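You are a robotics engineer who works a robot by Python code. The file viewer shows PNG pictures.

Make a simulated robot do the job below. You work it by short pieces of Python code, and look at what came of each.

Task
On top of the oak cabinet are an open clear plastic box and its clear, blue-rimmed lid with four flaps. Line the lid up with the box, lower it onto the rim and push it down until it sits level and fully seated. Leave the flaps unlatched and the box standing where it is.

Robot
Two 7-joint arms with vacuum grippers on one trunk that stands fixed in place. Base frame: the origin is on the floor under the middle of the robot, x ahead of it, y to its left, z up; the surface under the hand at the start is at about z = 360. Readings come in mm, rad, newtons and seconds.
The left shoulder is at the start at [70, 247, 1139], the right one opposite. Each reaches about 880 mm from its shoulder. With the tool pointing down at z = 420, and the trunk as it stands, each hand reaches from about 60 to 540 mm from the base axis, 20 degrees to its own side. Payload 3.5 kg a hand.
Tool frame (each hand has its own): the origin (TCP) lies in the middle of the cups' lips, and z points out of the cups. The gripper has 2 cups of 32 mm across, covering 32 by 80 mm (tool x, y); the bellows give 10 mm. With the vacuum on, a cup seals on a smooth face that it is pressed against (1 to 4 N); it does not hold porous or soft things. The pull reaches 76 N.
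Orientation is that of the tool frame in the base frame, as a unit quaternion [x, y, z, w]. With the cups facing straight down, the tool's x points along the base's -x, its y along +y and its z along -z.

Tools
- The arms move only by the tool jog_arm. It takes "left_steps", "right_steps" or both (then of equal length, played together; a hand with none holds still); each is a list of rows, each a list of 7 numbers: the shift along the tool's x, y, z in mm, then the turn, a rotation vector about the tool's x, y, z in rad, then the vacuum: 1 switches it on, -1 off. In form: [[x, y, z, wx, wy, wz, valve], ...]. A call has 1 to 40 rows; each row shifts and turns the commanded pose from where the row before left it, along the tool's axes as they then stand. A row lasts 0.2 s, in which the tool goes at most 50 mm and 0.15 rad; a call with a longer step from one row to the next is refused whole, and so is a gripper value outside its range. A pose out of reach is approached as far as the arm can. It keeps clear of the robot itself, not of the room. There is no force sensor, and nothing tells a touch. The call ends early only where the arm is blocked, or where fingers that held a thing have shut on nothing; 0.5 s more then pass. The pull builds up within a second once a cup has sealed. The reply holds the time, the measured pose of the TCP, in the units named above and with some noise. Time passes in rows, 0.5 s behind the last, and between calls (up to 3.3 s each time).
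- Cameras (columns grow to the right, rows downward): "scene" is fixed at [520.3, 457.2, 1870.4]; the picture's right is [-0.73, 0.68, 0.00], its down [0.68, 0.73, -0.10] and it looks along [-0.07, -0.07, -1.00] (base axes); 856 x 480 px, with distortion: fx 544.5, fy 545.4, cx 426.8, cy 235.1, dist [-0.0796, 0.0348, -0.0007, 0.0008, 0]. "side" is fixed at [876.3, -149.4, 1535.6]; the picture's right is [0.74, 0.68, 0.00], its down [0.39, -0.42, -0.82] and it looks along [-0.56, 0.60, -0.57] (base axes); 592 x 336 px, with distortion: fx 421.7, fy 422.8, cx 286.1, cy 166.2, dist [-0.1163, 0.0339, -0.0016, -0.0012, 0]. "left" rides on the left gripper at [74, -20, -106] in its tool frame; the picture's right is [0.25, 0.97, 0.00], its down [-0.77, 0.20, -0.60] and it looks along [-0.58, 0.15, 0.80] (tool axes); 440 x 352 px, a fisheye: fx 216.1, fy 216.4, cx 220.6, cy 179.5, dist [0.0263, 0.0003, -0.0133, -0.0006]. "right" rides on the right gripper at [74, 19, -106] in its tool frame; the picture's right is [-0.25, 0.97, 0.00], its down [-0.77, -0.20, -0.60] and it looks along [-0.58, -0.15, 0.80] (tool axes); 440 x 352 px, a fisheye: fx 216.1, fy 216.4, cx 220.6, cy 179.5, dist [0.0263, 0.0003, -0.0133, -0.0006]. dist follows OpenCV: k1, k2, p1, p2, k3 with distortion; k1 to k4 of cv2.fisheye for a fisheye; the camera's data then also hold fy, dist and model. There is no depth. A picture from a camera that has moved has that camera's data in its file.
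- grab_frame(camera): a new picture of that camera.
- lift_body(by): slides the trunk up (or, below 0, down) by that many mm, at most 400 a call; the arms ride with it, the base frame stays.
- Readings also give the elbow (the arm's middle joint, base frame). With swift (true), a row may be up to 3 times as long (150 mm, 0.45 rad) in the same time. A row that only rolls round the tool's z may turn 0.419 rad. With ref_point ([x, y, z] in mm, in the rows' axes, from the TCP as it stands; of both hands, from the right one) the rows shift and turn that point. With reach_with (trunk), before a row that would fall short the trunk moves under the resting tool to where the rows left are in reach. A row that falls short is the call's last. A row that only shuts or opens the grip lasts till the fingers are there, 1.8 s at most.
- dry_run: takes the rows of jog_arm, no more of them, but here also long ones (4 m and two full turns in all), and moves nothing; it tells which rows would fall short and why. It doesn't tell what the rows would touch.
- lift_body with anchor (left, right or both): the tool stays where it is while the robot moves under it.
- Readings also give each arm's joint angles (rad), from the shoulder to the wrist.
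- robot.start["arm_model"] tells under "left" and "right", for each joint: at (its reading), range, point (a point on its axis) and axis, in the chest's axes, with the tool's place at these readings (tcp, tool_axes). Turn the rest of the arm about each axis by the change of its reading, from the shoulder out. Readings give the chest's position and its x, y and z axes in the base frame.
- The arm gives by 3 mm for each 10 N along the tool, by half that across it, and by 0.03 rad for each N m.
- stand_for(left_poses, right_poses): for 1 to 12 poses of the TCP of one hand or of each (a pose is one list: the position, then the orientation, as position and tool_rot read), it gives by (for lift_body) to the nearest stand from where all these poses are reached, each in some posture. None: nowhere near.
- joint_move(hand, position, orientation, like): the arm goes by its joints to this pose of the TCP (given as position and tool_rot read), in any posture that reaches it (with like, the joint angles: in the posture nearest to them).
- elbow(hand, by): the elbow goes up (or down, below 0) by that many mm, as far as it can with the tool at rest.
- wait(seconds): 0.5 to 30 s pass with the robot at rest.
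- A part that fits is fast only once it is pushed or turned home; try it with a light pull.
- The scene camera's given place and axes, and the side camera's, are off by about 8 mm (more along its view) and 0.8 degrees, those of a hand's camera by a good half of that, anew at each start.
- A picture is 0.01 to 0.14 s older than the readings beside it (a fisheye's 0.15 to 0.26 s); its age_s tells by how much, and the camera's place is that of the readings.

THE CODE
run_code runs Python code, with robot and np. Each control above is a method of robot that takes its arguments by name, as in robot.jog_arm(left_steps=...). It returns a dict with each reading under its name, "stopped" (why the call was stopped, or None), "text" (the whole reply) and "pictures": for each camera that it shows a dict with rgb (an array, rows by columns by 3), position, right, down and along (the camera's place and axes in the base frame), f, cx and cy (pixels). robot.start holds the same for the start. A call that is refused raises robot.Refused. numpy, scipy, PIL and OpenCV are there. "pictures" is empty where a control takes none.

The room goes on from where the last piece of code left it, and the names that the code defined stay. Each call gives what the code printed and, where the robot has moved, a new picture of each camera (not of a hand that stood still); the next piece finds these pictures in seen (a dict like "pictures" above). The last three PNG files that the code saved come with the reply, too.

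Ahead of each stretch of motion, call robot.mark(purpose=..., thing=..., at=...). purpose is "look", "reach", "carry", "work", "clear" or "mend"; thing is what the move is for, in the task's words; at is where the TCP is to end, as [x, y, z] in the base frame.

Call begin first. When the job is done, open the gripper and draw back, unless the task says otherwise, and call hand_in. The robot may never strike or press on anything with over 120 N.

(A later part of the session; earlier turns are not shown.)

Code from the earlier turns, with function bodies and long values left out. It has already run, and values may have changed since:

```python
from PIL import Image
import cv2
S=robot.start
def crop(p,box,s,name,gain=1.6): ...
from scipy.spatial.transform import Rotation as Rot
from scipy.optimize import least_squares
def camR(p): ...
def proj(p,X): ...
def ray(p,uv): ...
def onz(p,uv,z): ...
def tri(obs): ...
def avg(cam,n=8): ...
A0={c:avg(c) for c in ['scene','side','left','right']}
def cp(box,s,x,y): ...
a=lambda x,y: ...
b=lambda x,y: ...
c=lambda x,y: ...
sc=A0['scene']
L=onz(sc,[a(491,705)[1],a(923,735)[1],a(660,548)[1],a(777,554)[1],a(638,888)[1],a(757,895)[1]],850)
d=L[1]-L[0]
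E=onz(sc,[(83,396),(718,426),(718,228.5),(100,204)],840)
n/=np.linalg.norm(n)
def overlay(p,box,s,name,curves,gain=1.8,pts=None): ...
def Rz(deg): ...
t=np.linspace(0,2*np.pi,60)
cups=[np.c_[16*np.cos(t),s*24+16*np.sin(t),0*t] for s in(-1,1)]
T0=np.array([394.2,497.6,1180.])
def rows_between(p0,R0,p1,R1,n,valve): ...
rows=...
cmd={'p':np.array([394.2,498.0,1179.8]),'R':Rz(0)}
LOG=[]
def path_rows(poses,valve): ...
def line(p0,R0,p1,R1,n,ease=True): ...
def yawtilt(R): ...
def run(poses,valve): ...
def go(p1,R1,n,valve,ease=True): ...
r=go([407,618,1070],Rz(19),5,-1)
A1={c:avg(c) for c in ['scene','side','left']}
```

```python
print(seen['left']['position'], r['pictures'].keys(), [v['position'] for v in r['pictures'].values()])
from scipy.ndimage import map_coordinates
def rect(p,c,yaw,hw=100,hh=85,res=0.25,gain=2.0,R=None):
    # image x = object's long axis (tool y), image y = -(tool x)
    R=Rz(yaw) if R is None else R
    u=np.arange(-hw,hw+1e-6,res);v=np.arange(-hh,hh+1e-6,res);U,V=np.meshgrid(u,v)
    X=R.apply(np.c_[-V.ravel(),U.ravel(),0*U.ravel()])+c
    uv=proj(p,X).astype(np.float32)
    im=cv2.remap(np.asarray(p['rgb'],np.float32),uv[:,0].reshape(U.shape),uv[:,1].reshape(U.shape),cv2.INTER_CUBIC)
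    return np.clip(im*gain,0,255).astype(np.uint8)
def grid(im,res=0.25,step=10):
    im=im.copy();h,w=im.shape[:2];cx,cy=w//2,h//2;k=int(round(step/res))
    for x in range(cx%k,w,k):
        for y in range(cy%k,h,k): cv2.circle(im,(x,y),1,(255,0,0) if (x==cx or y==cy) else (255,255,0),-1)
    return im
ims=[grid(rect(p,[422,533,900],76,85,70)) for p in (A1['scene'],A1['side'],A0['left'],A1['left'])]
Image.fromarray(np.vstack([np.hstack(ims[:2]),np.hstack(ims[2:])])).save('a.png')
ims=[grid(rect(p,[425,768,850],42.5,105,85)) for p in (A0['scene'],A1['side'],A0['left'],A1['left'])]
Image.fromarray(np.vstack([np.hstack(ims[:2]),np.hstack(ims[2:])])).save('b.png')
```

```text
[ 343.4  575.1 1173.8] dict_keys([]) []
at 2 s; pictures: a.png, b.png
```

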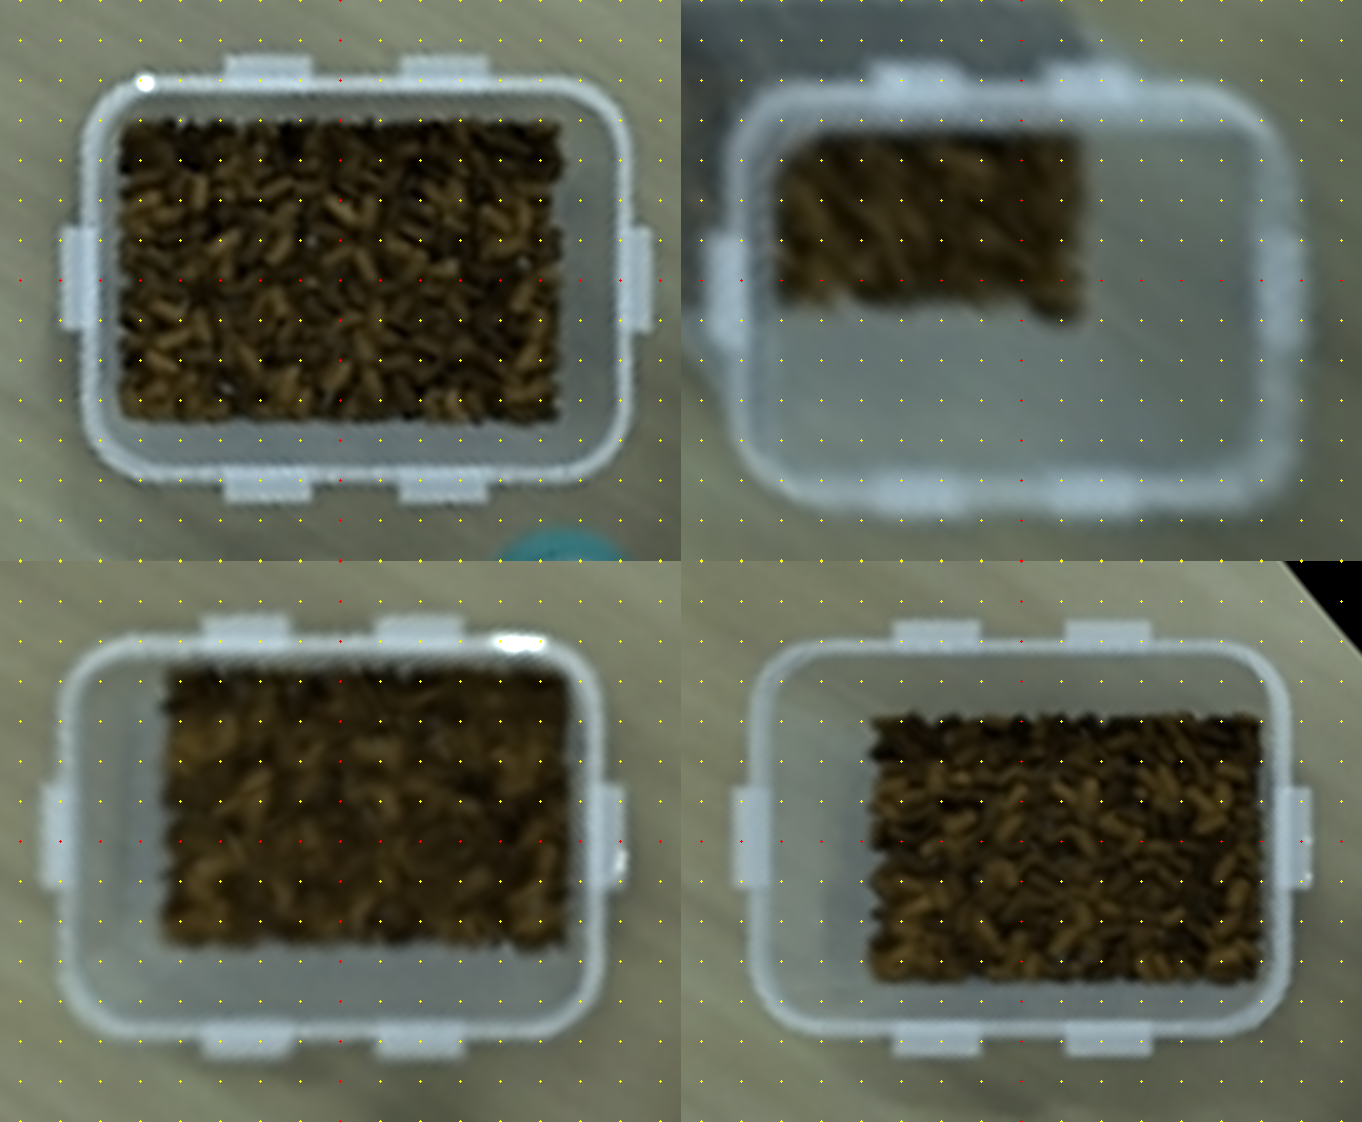

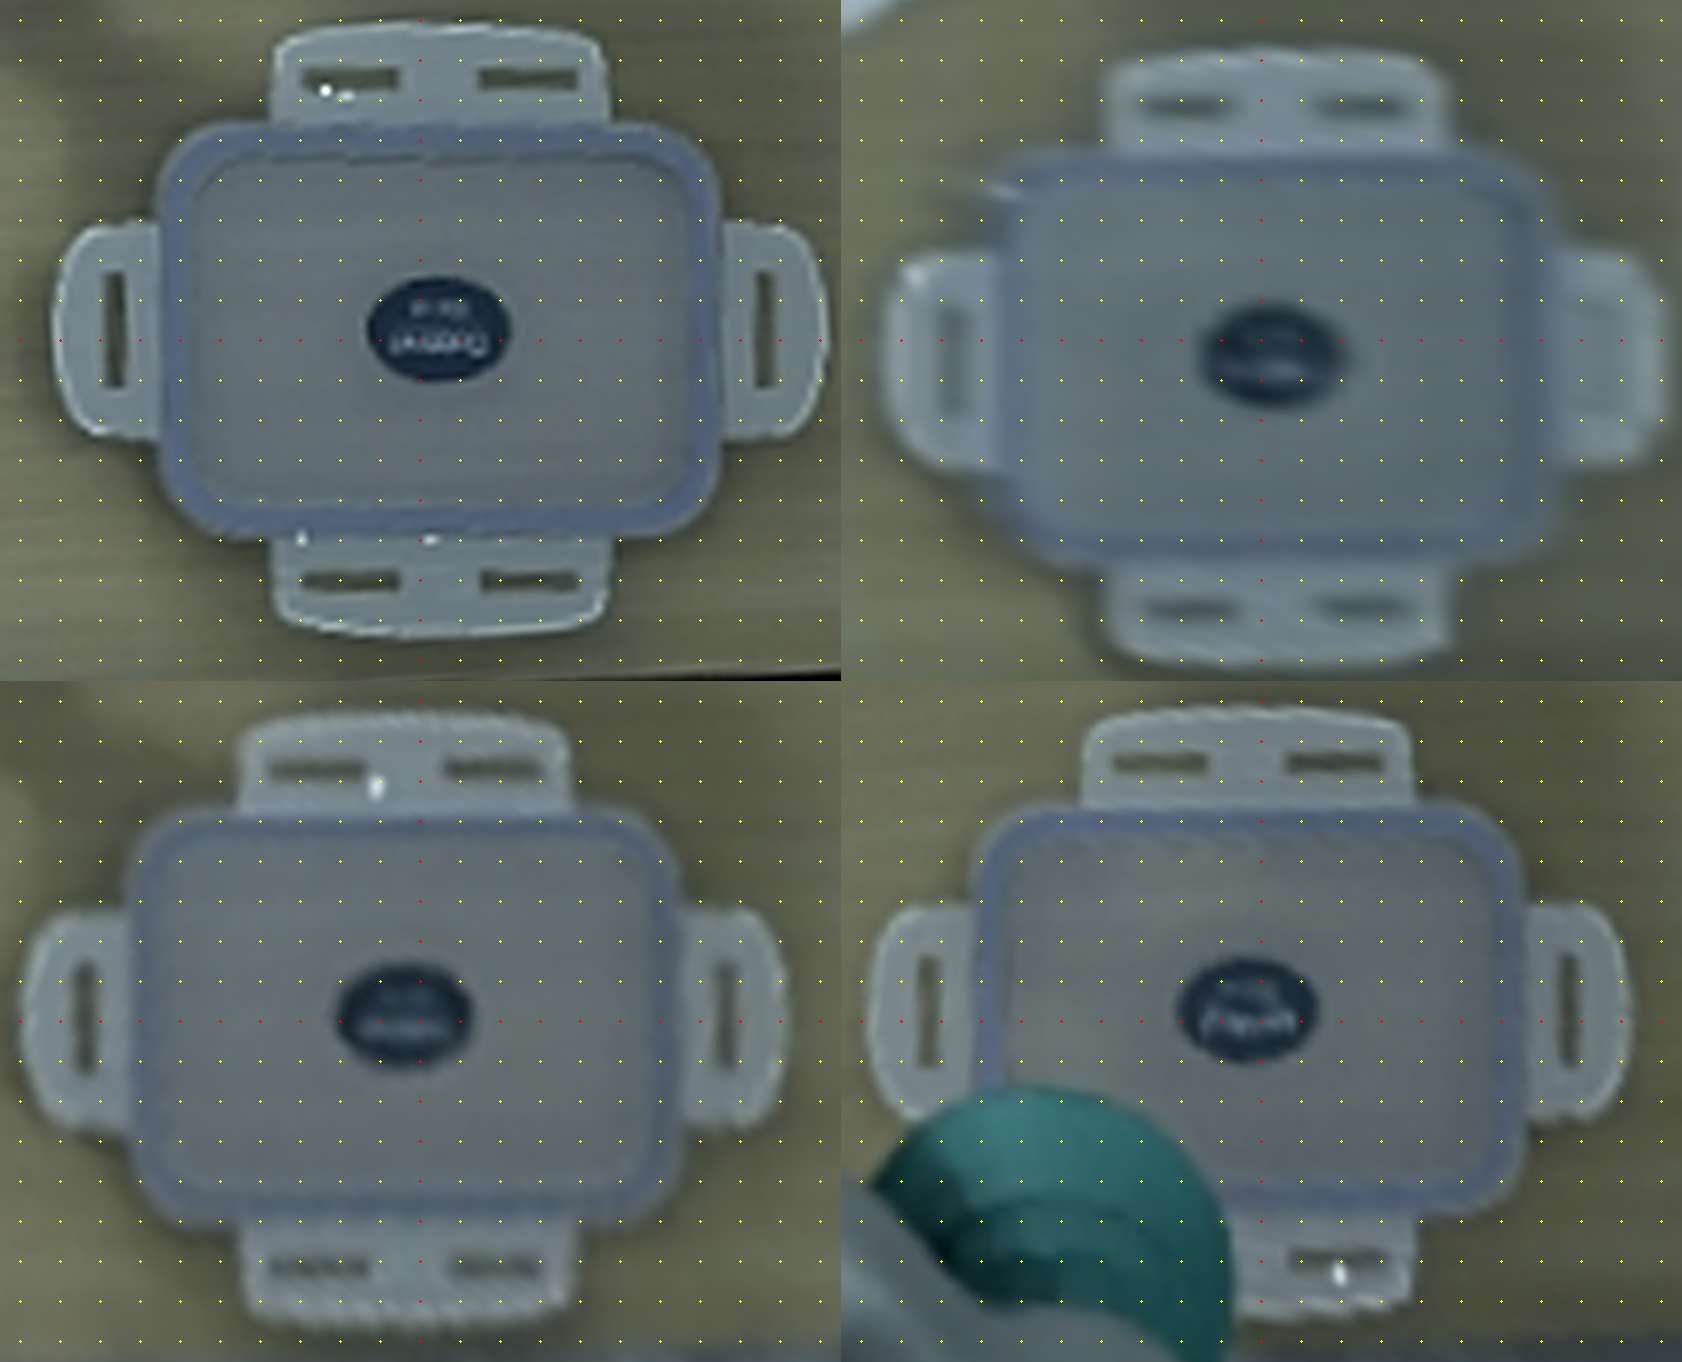

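```python
robot.mark(purpose='reach',thing='blue-rimmed lid',at=[425,766,848])
r=go([425,766,900],Rz(42.5),7,-1)
A2={c:avg(c) for c in ['scene','side','left']}
print(A2['left']['position'])
crop(A2['side'],(290,70,450,240),6,'a.png')
crop(A2['left'],(0,0,440,352),3,'c.png',2)
Image.fromarray(grid(rect(A2['left'],[425,768,850],42.5,105,85,res=.2),.2)).save('b.png')
```

```text
time: 3.5
left_position: [424.4, 764.1, 899.8]
left_tool_rot: [-0.362, 0.932, 0.001, 0.002]
left_joint angles: [2.159, 0.803, -0.728, 1.004, -0.442, -0.927, 0.099]
left_elbow: [279.9, 519.1, 1251.1]
right_position: [522.6, 15.0, 1136.4]
right_tool_rot: [0.001, 1.0, 0.001, -0.001]
right_joint angles: [2.433, -0.11, 0.995, 1.307, 1.169, -0.997, -0.206]
right_elbow: [309.6, -180.7, 1397.0]
left joints allow a turn about the tool's z of: [4.014, -4.538]
trunk travel left (down, up): [-635.0, 205.0]
chest position: [-0.1, -1.0, 1140.2]
chest axes: [[1.0, 0.0, 0.0], [0.0, 1.0, 0.0003], [0.0, -0.0003, 1.0]]
cmd [425. 766. 900.] [42.5  0.  -0. ] meas [42.45 -0.17  0.19] None
[ 383.   699.9 1006.2]
at 4 s; pictures: scene, left, side, a.png, c.png, b.png
```

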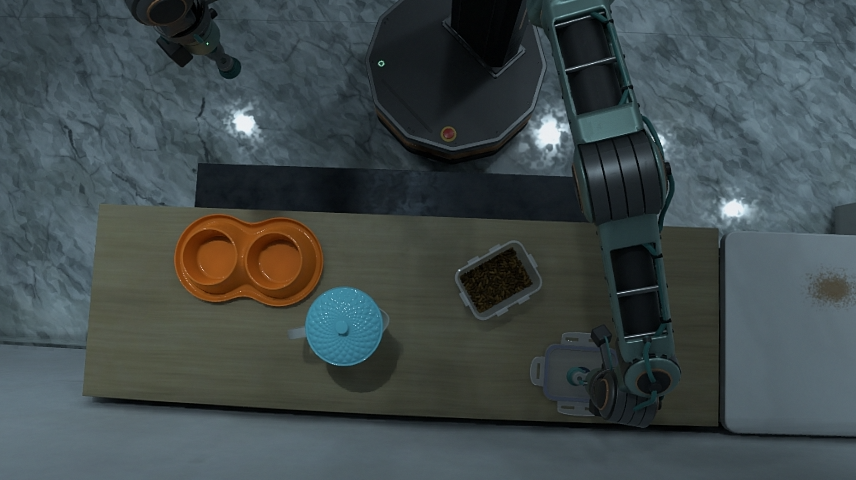

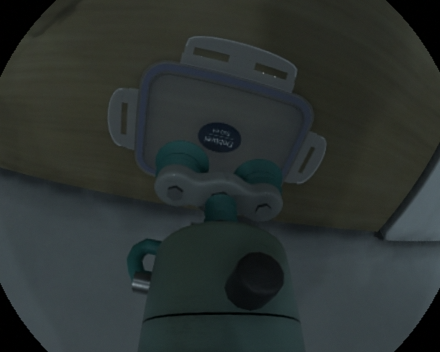

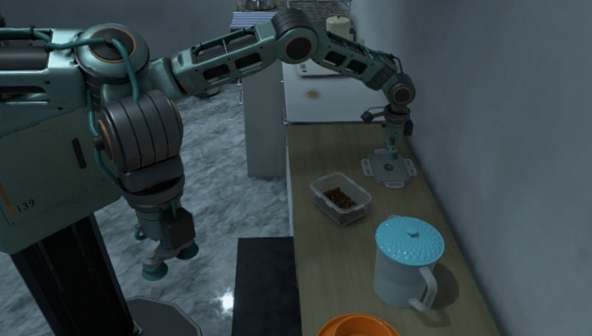

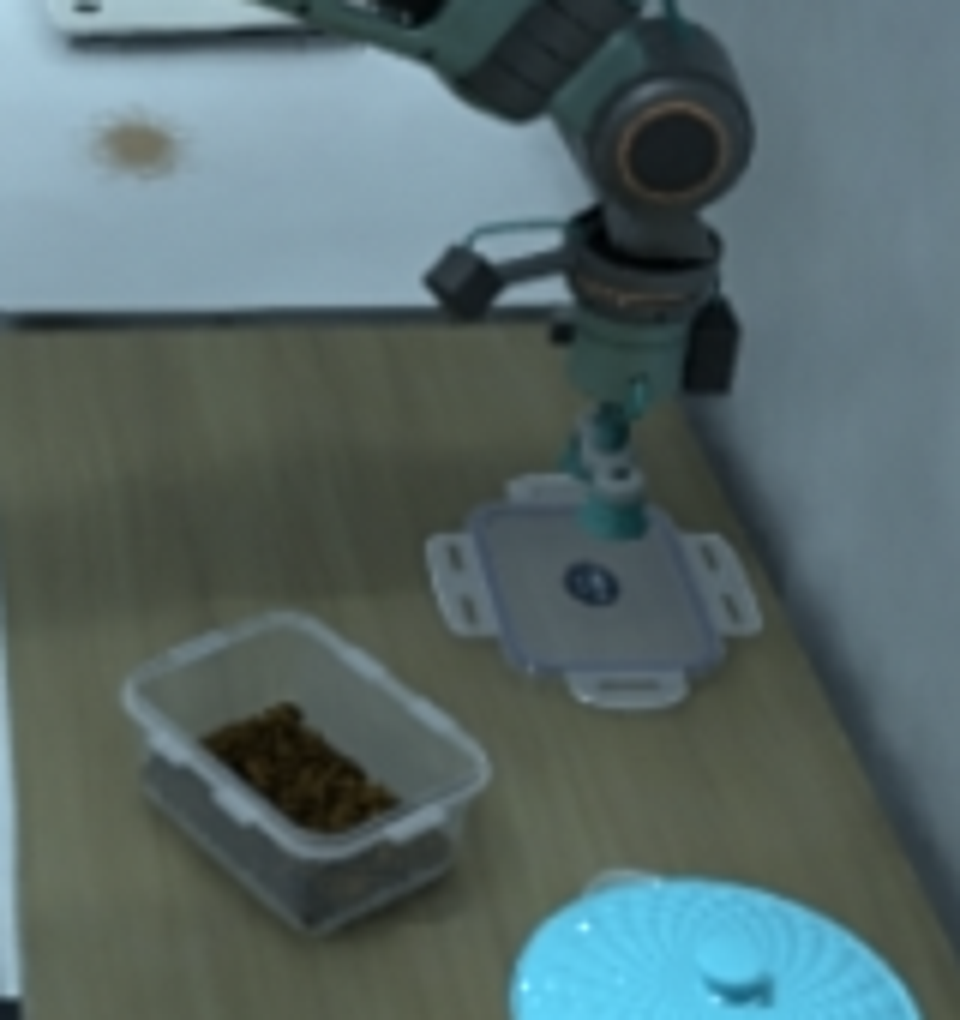

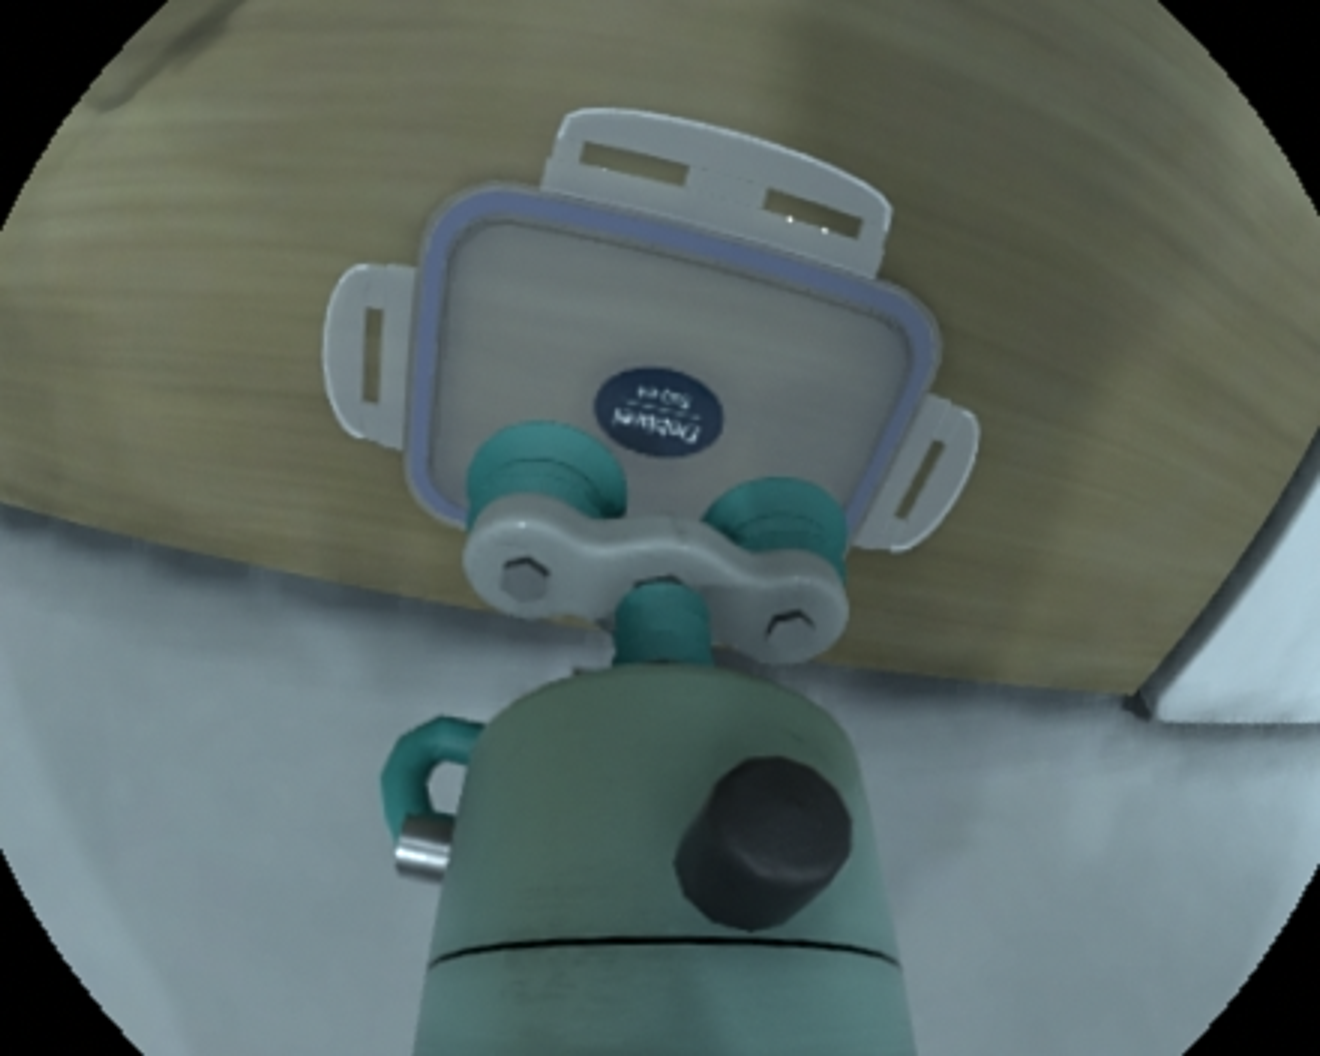

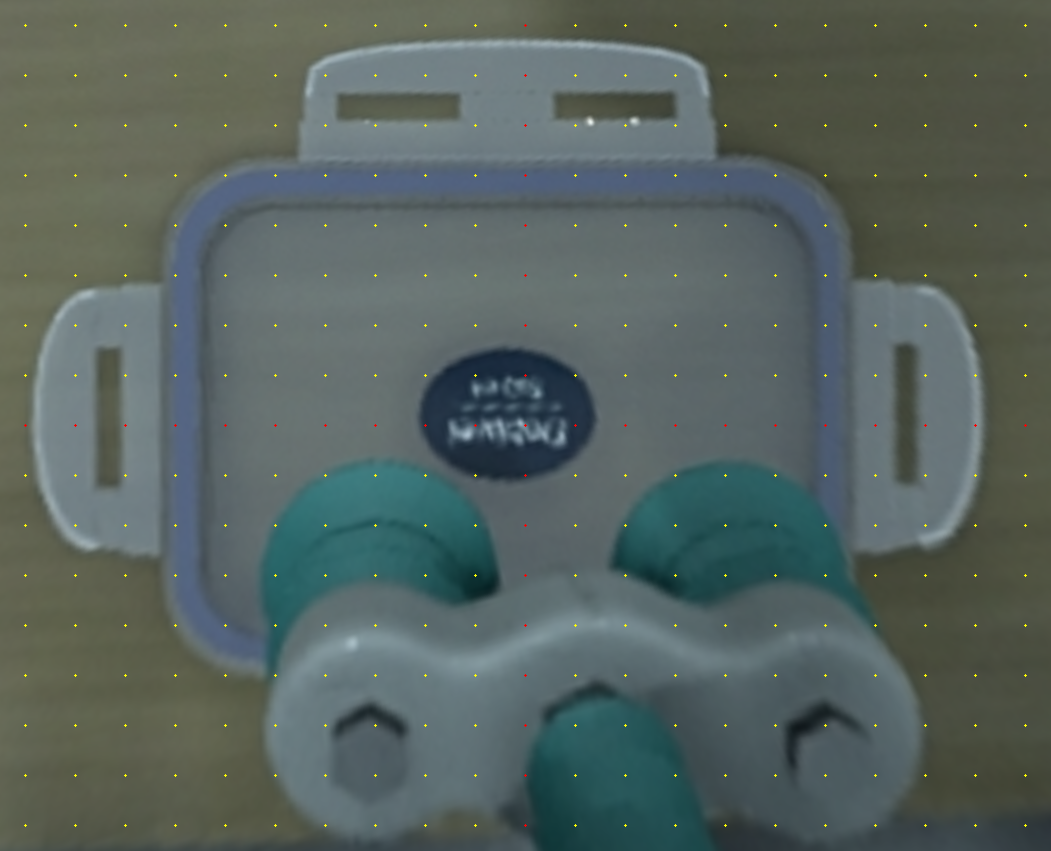

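```python
def unrect(p,c,yaw,hw,hh,res,xy,R=None):
    R=Rz(yaw) if R is None else R
    u=-hw+xy[0]*res; v=-hh+xy[1]*res
    return proj(p,R.apply([-v,u,0])+c)[0]
OBS=[] # (camname, pic, point name, uv)
def add(cam,p,c,yaw,hw,hh,res,d,off=(0,0)):
    for k,xy in d.items(): OBS.append((cam,p,k,unrect(p,c,yaw,hw,hh,res,np.array(xy)-off)))
cl=[425,768,850]
add('scene',A0['scene'],cl,42.5,105,85,.25,dict(L=(115,330),R=(765,329),TL=(351,78),TR=(528,79),BL=(351,580),BR=(530,580),logo=(438.5,329)))
add('side',A1['side'],cl,42.5,105,85,.25,dict(L=(952,360),TL=(1187,107),TR=(1363,106),BL=(1189,609),BR=(1363,607),logo=(1272,356)),(841,0))
add('left',A0['left'],cl,42.5,105,85,.25,dict(L=(85,1019),R=(725,1017),TL=(317,770),TR=(491,768),BL=(319,1268),BR=(493,1266),logo=(405,1016)),(0,681))
add('left',A1['left'],cl,42.5,105,85,.25,dict(L=(929,1011),R=(1569,1010),TL=(1161,763),TR=(1335,762),BR=(1336,1257),logo=(1247,1009)),(841,681))
add('left',A2['left'],cl,42.5,105,85,.2,dict(L=(108,418),R=(906,414.5),TL=(398,107),TR=(615,106),logo=(507.5,413.5)))
cb=[422,533,900]
add('scene',A1['scene'],cb,76,85,70,.25,dict(bL=(79,279),bR=(636,279),bTL=(268,72),bTR=(444,73),bBL=(267,485),bBR=(444,485)))
add('side',A1['side'],cb,76,85,70,.25,dict(bL=(729,290),bTL=(917,84),bTR=(1090,84),bBL=(920,494),bBR=(1094,494)),(681,0))
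add('left',A0['left'],cb,76,85,70,.25,dict(bL=(58,836),bR=(608,836),bTL=(245,633),bTR=(420,633),bBL=(247,1040),bBR=(421,1040)),(0,561))
add('left',A1['left'],cb,76,85,70,.25,dict(bL=(751,837),bR=(1294,837),bTL=(936,637),bTR=(1108,637),bBL=(937,1039),bBR=(1108,1039)),(681,561))
# nominal camera in tool
Rt0=Rot.from_quat(S['left_tool_rot'])
camT=dict(A0['left']); camT['position']=np.array([74.3,-19.5,-106.2])
for k in['right','down','along']: camT[k]=Rt0.inv().apply(A0['left'][k])
# cup lip edge points
def cupedges(p):
    im=np.asarray(p['rgb'],float); f=(im[...,0])
    out=[]
    for s,rng in((-1,(-85,90)),(1,(-65,95))):
        for an in np.radians(np.arange(rng[0],rng[1],8)):
            rr=np.linspace(13.5,19.5,61)
            uv=proj(camT,np.c_[rr*np.cos(an),s*24+rr*np.sin(an),0*rr])
            v=map_coordinates(f,uv[:,::-1].T,order=3); g=np.gradient(v); i=np.argmax(g)
            out.append((s,uv[i],rr[i],np.degrees(an)))
    return out
CE=cupedges(A0['left']); print([(c_[0],int(c_[3]),round(c_[2],1)) for c_ in CE])
def adj(p,d):
    # d: shift (cam axes), rotvec (cam axes)
    R=camR(p); q=dict(p); q['position']=p['position']+d[:3]@R
    R2=Rot.from_rotvec(d[3:6]).as_matrix().T@R
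    q['right'],q['down'],q['along']=R2; return q
def BA(OBS,known={}):
    names=sorted({o[2] for o in OBS if o[2] not in known}); lp=[]
    for o in OBS:
        if o[0]=='left' and not any(o[1] is q for q in lp): lp.append(o[1])
    X0=[tri([(o[1],o[3]) for o in OBS if o[2]==n])[0] for n in names]
    nc=18+6*len(lp)
    def cams(x):
        C={}
        for o in OBS:
            if id(o[1]) in C: continue
            k=['scene','side','left'].index(o[0]); d=x[6*k:6*k+6].copy()
            if k==2:
                j=[o[1] is q for q in lp].index(True); d=d+x[18+6*j:24+6*j]
            C[id(o[1])]=adj(o[1],d)
        return C
    def res(x):
        C=cams(x); X=dict(zip(names,x[nc:].reshape(-1,3))); X.update(known); r=[]
        for o in OBS: r+=list((proj(C[id(o[1])],X[o[2]])[0]-o[3])/(0.6 if o[2] in known else 0.25))
        for k in(0,1): r+=list(x[6*k:6*k+6]/[6,6,12,.01,.01,.01])
        r+=list(x[12:18]/[3,3,4,.006,.006,.006])
        for j in range(len(lp)): r+=list(x[18+6*j:24+6*j]/[.6,.6,.6,.001,.001,.001])
        ct=adj(camT,x[12:18]); Q=onz(ct,[c_[1] for c_ in CE],-0.3)
        r+=list((np.hypot(Q[:,0],Q[:,1]-24*np.array([c_[0] for c_ in CE]))-16)/0.4)
        return np.array(r)
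    s=least_squares(res,np.r_[np.zeros(nc),np.ravel(X0)],loss='soft_l1',x_scale='jac')
    cov=np.linalg.inv(s.jac.T@s.jac); sd=np.sqrt(np.diag(cov))
    np.set_printoptions(suppress=True,precision=4,linewidth=150)
    print(s.cost,len(s.fun)); print(s.x[:nc].reshape(-1,6)); print(sd[12:18])
    X=dict(zip(names,s.x[nc:].reshape(-1,3)))
    for n,e in zip(names,sd[nc:].reshape(-1,3)): print(n,X[n].round(1),e.round(1))
    return s.x,X,cams(s.x)
x,X,C=BA(OBS)
for pre in('','b'):
    c_=np.mean([X[pre+k] for k in['L','R','TL','TR','BL','BR']],0); d=X[pre+'R']-X[pre+'L']; d2=X[pre+'BL']+X[pre+'BR']-X[pre+'TL']-X[pre+'TR']
    print(c_,np.degrees(np.arctan2(d[1],d[0]))-90,np.degrees(np.arctan2(d2[1],d2[0])),np.linalg.norm(d),np.linalg.norm(d2)/2)
```

```text
[(-1, -85, np.float64(16.4)), (-1, -77, np.float64(16.6)), (-1, -69, np.float64(16.7)), (-1, -61, np.float64(17.0)), (-1, -53, np.float64(17.1)), (-1, -45, np.float64(17.3)), (-1, -37, np.float64(17.5)), (-1, -29, np.float64(17.4)), (-1, -21, np.float64(17.7)), (-1, -13, np.float64(17.7)), (-1, -5, np.float64(17.8)), (-1, 3, np.float64(17.7)), (-1, 11, np.float64(17.4)), (-1, 19, np.float64(17.3)), (-1, 27, np.float64(17.2)), (-1, 35, np.float64(17.2)), (-1, 43, np.float64(16.8)), (-1, 51, np.float64(16.9)), (-1, 59, np.float64(16.7)), (-1, 67, np.float64(16.3)), (-1, 75, np.float64(16.0)), (-1, 83, np.float64(16.1)), (1, -65, np.float64(17.5)), (1, -57, np.float64(17.6)), (1, -49, np.float64(17.6)), (1, -41, np.float64(17.5)), (1, -33, np.float64(17.7)), (1, -25, np.float64(17.7)), (1, -17, np.float64(17.5)), (1, -9, np.float64(17.5)), (1, -1, np.float64(17.2)), (1, 7, np.float64(17.0)), (1, 14, np.float64(16.9)), (1, 23, np.float64(16.6)), (1, 31, np.float64(16.5)), (1, 39, np.float64(16.5)), (1, 47, np.float64(16.2)),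 (1, 55, np.float64(15.8)), (1, 63, np.float64(15.8)), (1, 71, np.float64(15.5)), (1, 79, np.float64(15.6)), (1, 87, np.float64(15.8))]
10.708638558422653 186
[[ 2.0452  2.3986  7.5916 -0.0023 -0.0081 -0.0028]
 [ 0.1746  0.0967  1.8776 -0.0033 -0.0026 -0.0006]
 [-0.0457  1.6978 -0.4168  0.0007  0.0014 -0.0038]
 [-0.0125 -0.2548 -0.057   0.0003  0.0002  0.0001]
 [-0.1832  0.7337 -0.0115 -0.0004 -0.0002 -0.0003]
 [ 0.1531 -0.2086  0.0648  0.0001  0.      0.0002]]
[0.3401 0.4087 0.4264 0.0032 0.0024 0.0027]
BL [487.1 791.5 850.2] [0.9 1.1 1.7]
BR [457.2 824.  849.5] [0.8 1.2 1.6]
L [481.3 706.6 850.3] [0.8 0.8 1.1]
R [371.9 824.5 849.6] [0.7 1.3 1.7]
TL [395.8 707.1 850.1] [0.7 0.7 1.3]
TR [366.  739.2 849.7] [0.7 0.8 1.5]
bBL [458.4 576.7 896.4] [0.9 0.6 1.3]
bBR [415.9 587.2 896.3] [0.8 0.6 1.3]
bL [492.  515.5 896.8] [1.  0.7 1.3]
bR [357.5 548.5 897. ] [0.8 0.6 2. ]
bTL [434.1 477.  896.5] [1.  0.7 1.4]
bTR [391.6 487.5 896.1] [0.9 0.7 1.4]
logo [426.5 765.5 849.1] [0.7 0.9 1.4]
[426.5664 765.4923 849.9071] 42.8552753106228 42.86425369427905 160.8248563326014 124.48738604997062
[424.9194 532.069  896.5255] 76.22342617095458 76.31741806147879 138.50194862786606 102.61643108963557
at 4 s; pictures: none, as the robot has not moved
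```

```python
dL=x[12:18].copy(); dSc=x[:6].copy(); dSi=x[6:12].copy()
robot.mark(purpose='reach',thing='blue-rimmed lid',at=[426.7,766.2,844.5])
Rg=Rz(42.85)
poses=[([426,766.1,884],Rz(42.7)),([426.7,766.2,866],Rg),([426.7,766.2,855],Rg),([426.7,766.2,849],Rg),([426.7,766.2,846],Rg),([426.7,766.2,844.5],Rg),([426.7,766.2,844.5],Rg),([426.7,766.2,844.5],Rg)]
rows,p_,R_=path_rows(poses,-1)
for rw in rows[-3:]: rw[6]=1
r=robot.jog_arm(left_steps=rows); cmd['p']=p_;cmd['R']=R_; LOG.append((p_,R_,r)); print(r['text'])
A3={c:avg(c) for c in ['scene','side','left']}
print(A3['left']['position'])
crop(A3['side'],(290,70,450,240),6,'a.png')
crop(A3['left'],(0,0,440,352),3,'c.png',2)
Image.fromarray(grid(rect(adj(A3['left'],dL),[426.5,765.5,849.9],42.85,105,85,res=.2),.2)).save('b.png')
```

```text
time: 5.5
left_position: [427.8, 765.9, 843.8]
left_tool_rot: [-0.367, 0.93, 0.0, 0.001]
left_joint angles: [2.0, 0.852, -0.606, 0.935, -0.421, -0.878, 0.106]
left_elbow: [284.3, 528.8, 1208.0]
right_position: [522.2, 14.5, 1136.5]
right_tool_rot: [0.001, 1.0, 0.001, -0.001]
right_joint angles: [2.433, -0.11, 0.995, 1.307, 1.169, -0.997, -0.206]
right_elbow: [309.6, -180.7, 1397.0]
left joints allow a turn about the tool's z of: [4.014, -4.363]
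trunk travel left (down, up): [-635.0, 205.0]
chest position: [1.2, -0.9, 1139.9]
chest axes: [[1.0, 0.0001, 0.0003], [-0.0001, 1.0, 0.0006], [-0.0003, -0.0006, 1.0]]
[385.5 700.7 950.3]
at 5 s; pictures: scene, left, side, a.png, c.png, b.png
```

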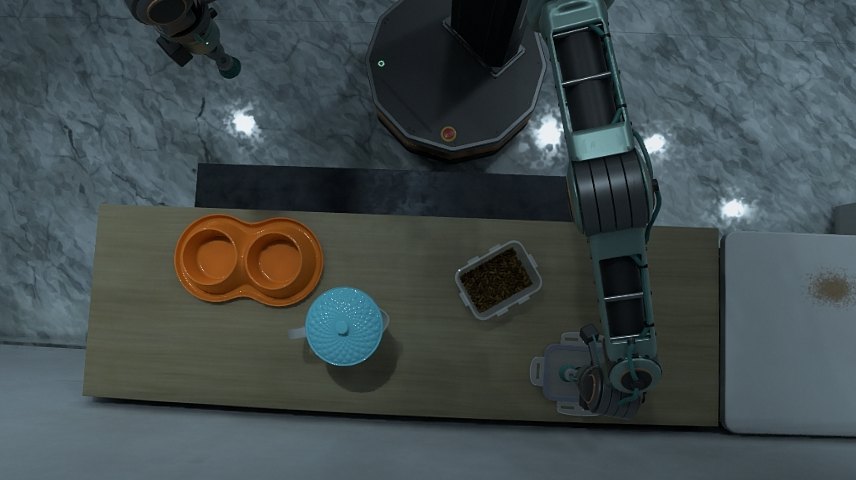

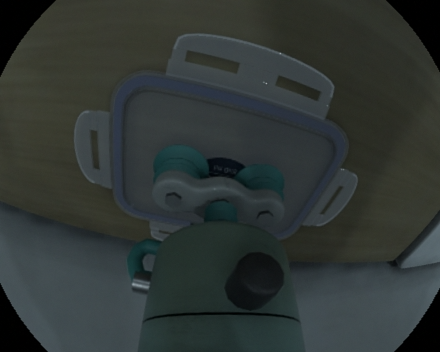

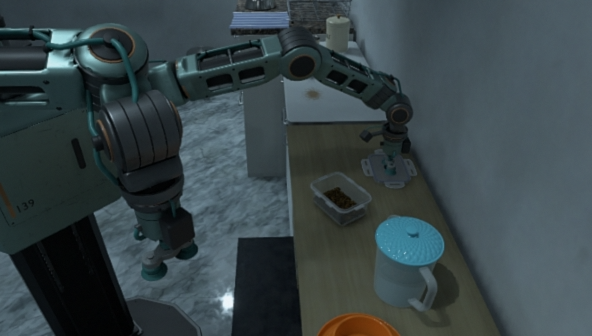

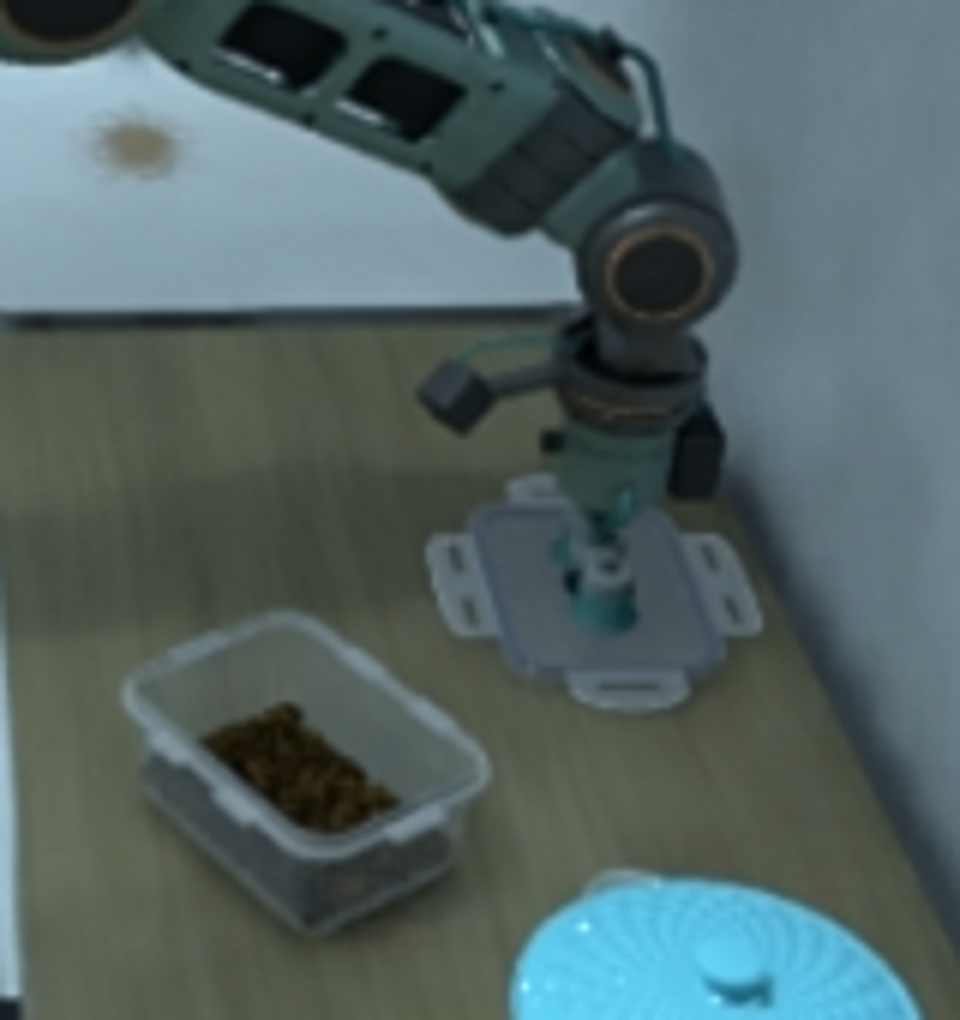

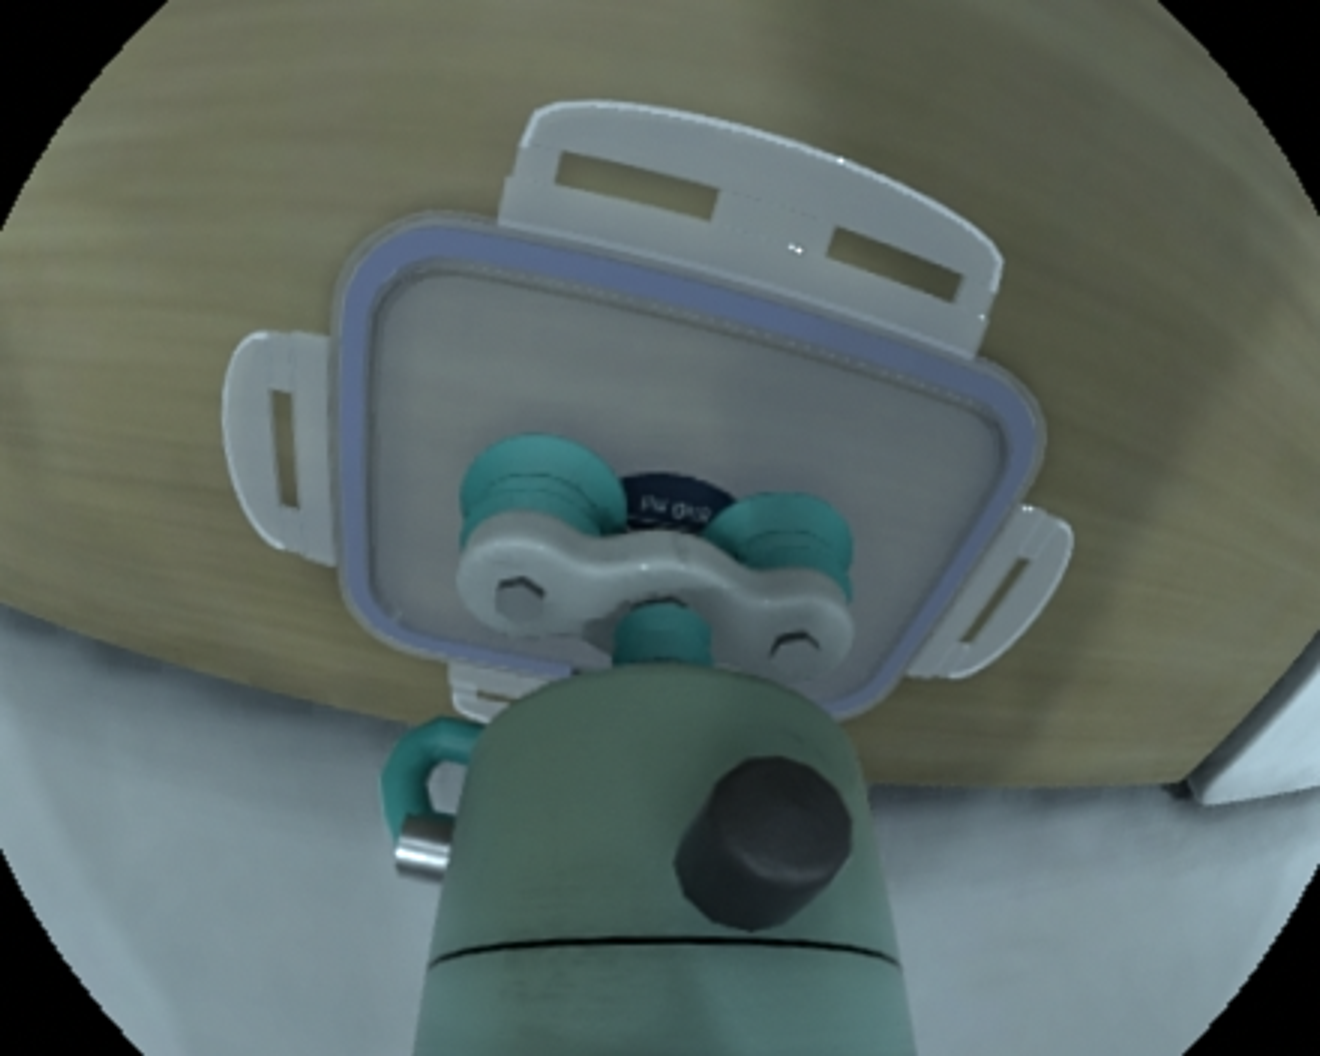

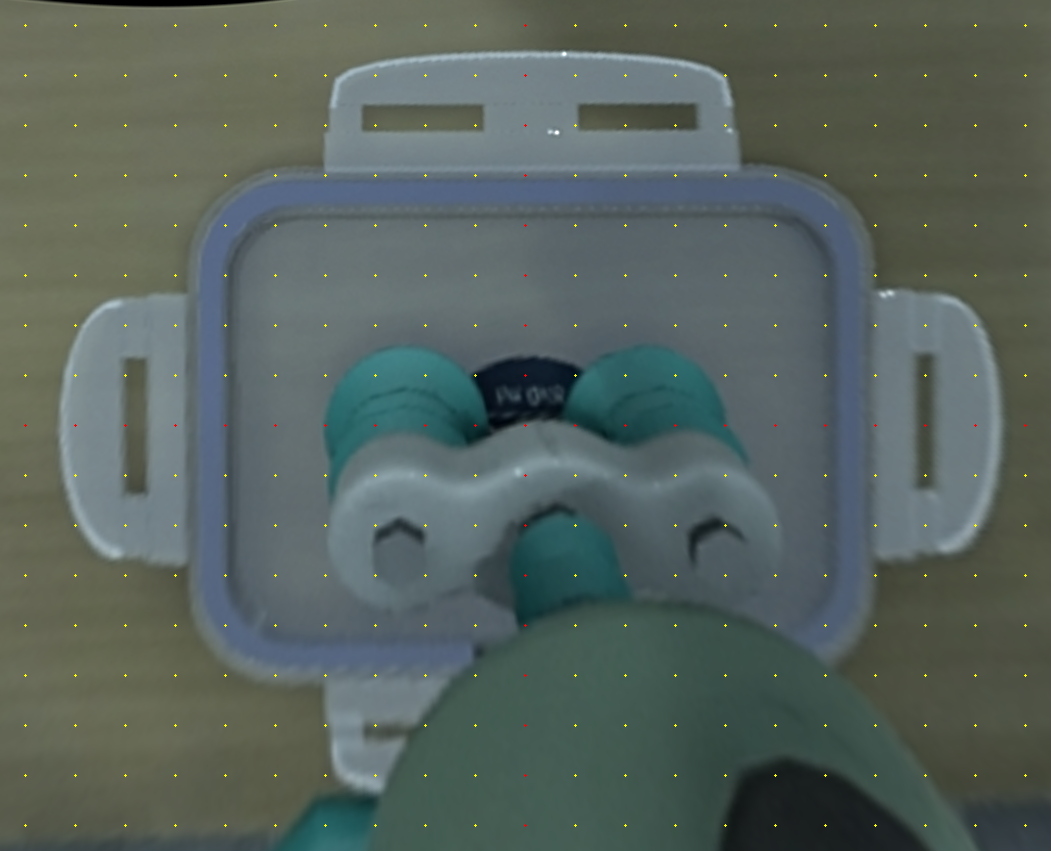

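```python
add('left',A3['left'],[0,0,0],0,0,0,1,{})
for k,xy in dict(L=(134.5,425.5),R=(926,421),TL=(423,118.5),TR=(637.5,116.5)).items():
    OBS.append(('left',A3['left'],k,unrect(adj(A3['left'],dL),[426.5,765.5,849.9],42.85,105,85,.2,xy)))
x,X,C=BA(OBS)
def summ(X):
  for pre in('','b'):
    c_=np.mean([X[pre+k] for k in['L','R','TL','TR','BL','BR']],0); d=X[pre+'R']-X[pre+'L']; d2=X[pre+'BL']+X[pre+'BR']-X[pre+'TL']-X[pre+'TR']
    print(c_,np.degrees(np.arctan2(d[1],d[0]))-90,np.degrees(np.arctan2(d2[1],d2[0])),np.linalg.norm(d),np.linalg.norm(d2)/2)
summ(X)
robot.mark(purpose='carry',thing='blue-rimmed lid',at=[425,532,902])
W=[(426.7,766.2,848,42.85),(426.5,766,858,42.85),(425.5,764,878,42.85),(424.5,757,904,43),(424,742,928,45),(424,715,945,49),(424,680,953,55),(424.5,640,955,61.5),(425,600,953,68),(425,566,948,73),(425,543,942,75.5),(425,532,935,76.1)]
r=run([(w[:3],Rz(w[3])) for w in W],1)
A4={c:avg(c,12) for c in ['scene','side','left']}
print(A4['left']['position'])
crop(A4['side'],(280,110,410,240),8,'a.png')
crop(A4['left'],(0,0,440,352),3,'c.png',2)
crop(A4['scene'],(430,210,590,350),7,'b.png')
```

```text
15.166127152768777 200
[[ 1.5849  1.7696  5.1156 -0.0031 -0.0081 -0.0036]
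 [-0.0956  0.3711 -0.6579 -0.0038 -0.0026 -0.0012]
 [-0.218   1.7194 -0.3896  0.0009  0.0027 -0.0038]
 [-0.1493 -0.3005 -0.1246  0.0004  0.0001 -0.    ]
 [ 0.0142  0.6814  0.0966 -0.0004 -0.     -0.0003]
 [ 0.7658 -0.1251  1.0395  0.      0.0003  0.    ]
 [-0.5666 -0.0254 -0.8366  0.     -0.0004  0.0005]]
[0.3319 0.3804 0.4255 0.0029 0.0024 0.0027]
BL [487.3 793.  848.7] [0.9 1.2 1.8]
BR [457.2 825.6 847.9] [0.9 1.3 1.7]
L [481.5 707.7 848.7] [0.9 0.8 1.3]
R [371.4 826.  848.1] [0.8 1.3 1.5]
TL [395.8 708.1 848.5] [0.7 0.7 1.4]
TR [365.7 740.2 848.1] [0.7 0.9 1.5]
bBL [458.6 577.2 895.1] [0.9 0.6 1.4]
bBR [415.9 587.6 895.1] [0.8 0.6 1.4]
bL [492.4 515.8 895.6] [1.  0.6 1.4]
bR [357.4 548.7 896. ] [0.8 0.5 2. ]
bTL [434.3 477.  895.4] [1.  0.6 1.4]
bTR [391.6 487.5 895. ] [0.9 0.6 1.5]
logo [426.5 766.8 847.6] [0.8 1.  1.6]
[426.5075 766.763  848.3516] 42.938698368517805 42.92345586644421 161.63043419871224 124.95954289018725
[425.0385 532.2975 895.3539] 76.27779315165063 76.35721845719296 138.9623760699183 102.97411832889891
time: 8.2
left_position: [424.9, 530.3, 935.0]
left_tool_rot: [-0.616, 0.788, 0.002, 0.0]
left_joint angles: [2.482, 0.311, -0.663, 1.888, -0.215, -0.545, 0.738]
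left_elbow: [294.1, 374.2, 1386.6]
right_position: [522.7, 14.9, 1136.4]
right_tool_rot: [0.0, 1.0, 0.001, -0.001]
right_joint angles: [2.433, -0.108, 0.997, 1.309, 1.168, -0.995, -0.206]
right_elbow: [309.6, -180.7, 1397.0]
left joints allow a turn about the tool's z of: [4.014, -2.618]
trunk travel left (down, up): [-635.0, 205.0]
chest position: [0.8, -0.1, 1139.8]
chest axes: [[1.0, 0.0001, -0.0001], [-0.0001, 1.0, 0.0003], [0.0001, -0.0003, 1.0]]
cmd [425. 532. 935.] [76.1  0.  -0. ] meas [76.03  0.14  0.18] None
[ 427.1  451.9 1040.8]
at 8 s; pictures: scene, left, side, a.png, c.png, b.png
```

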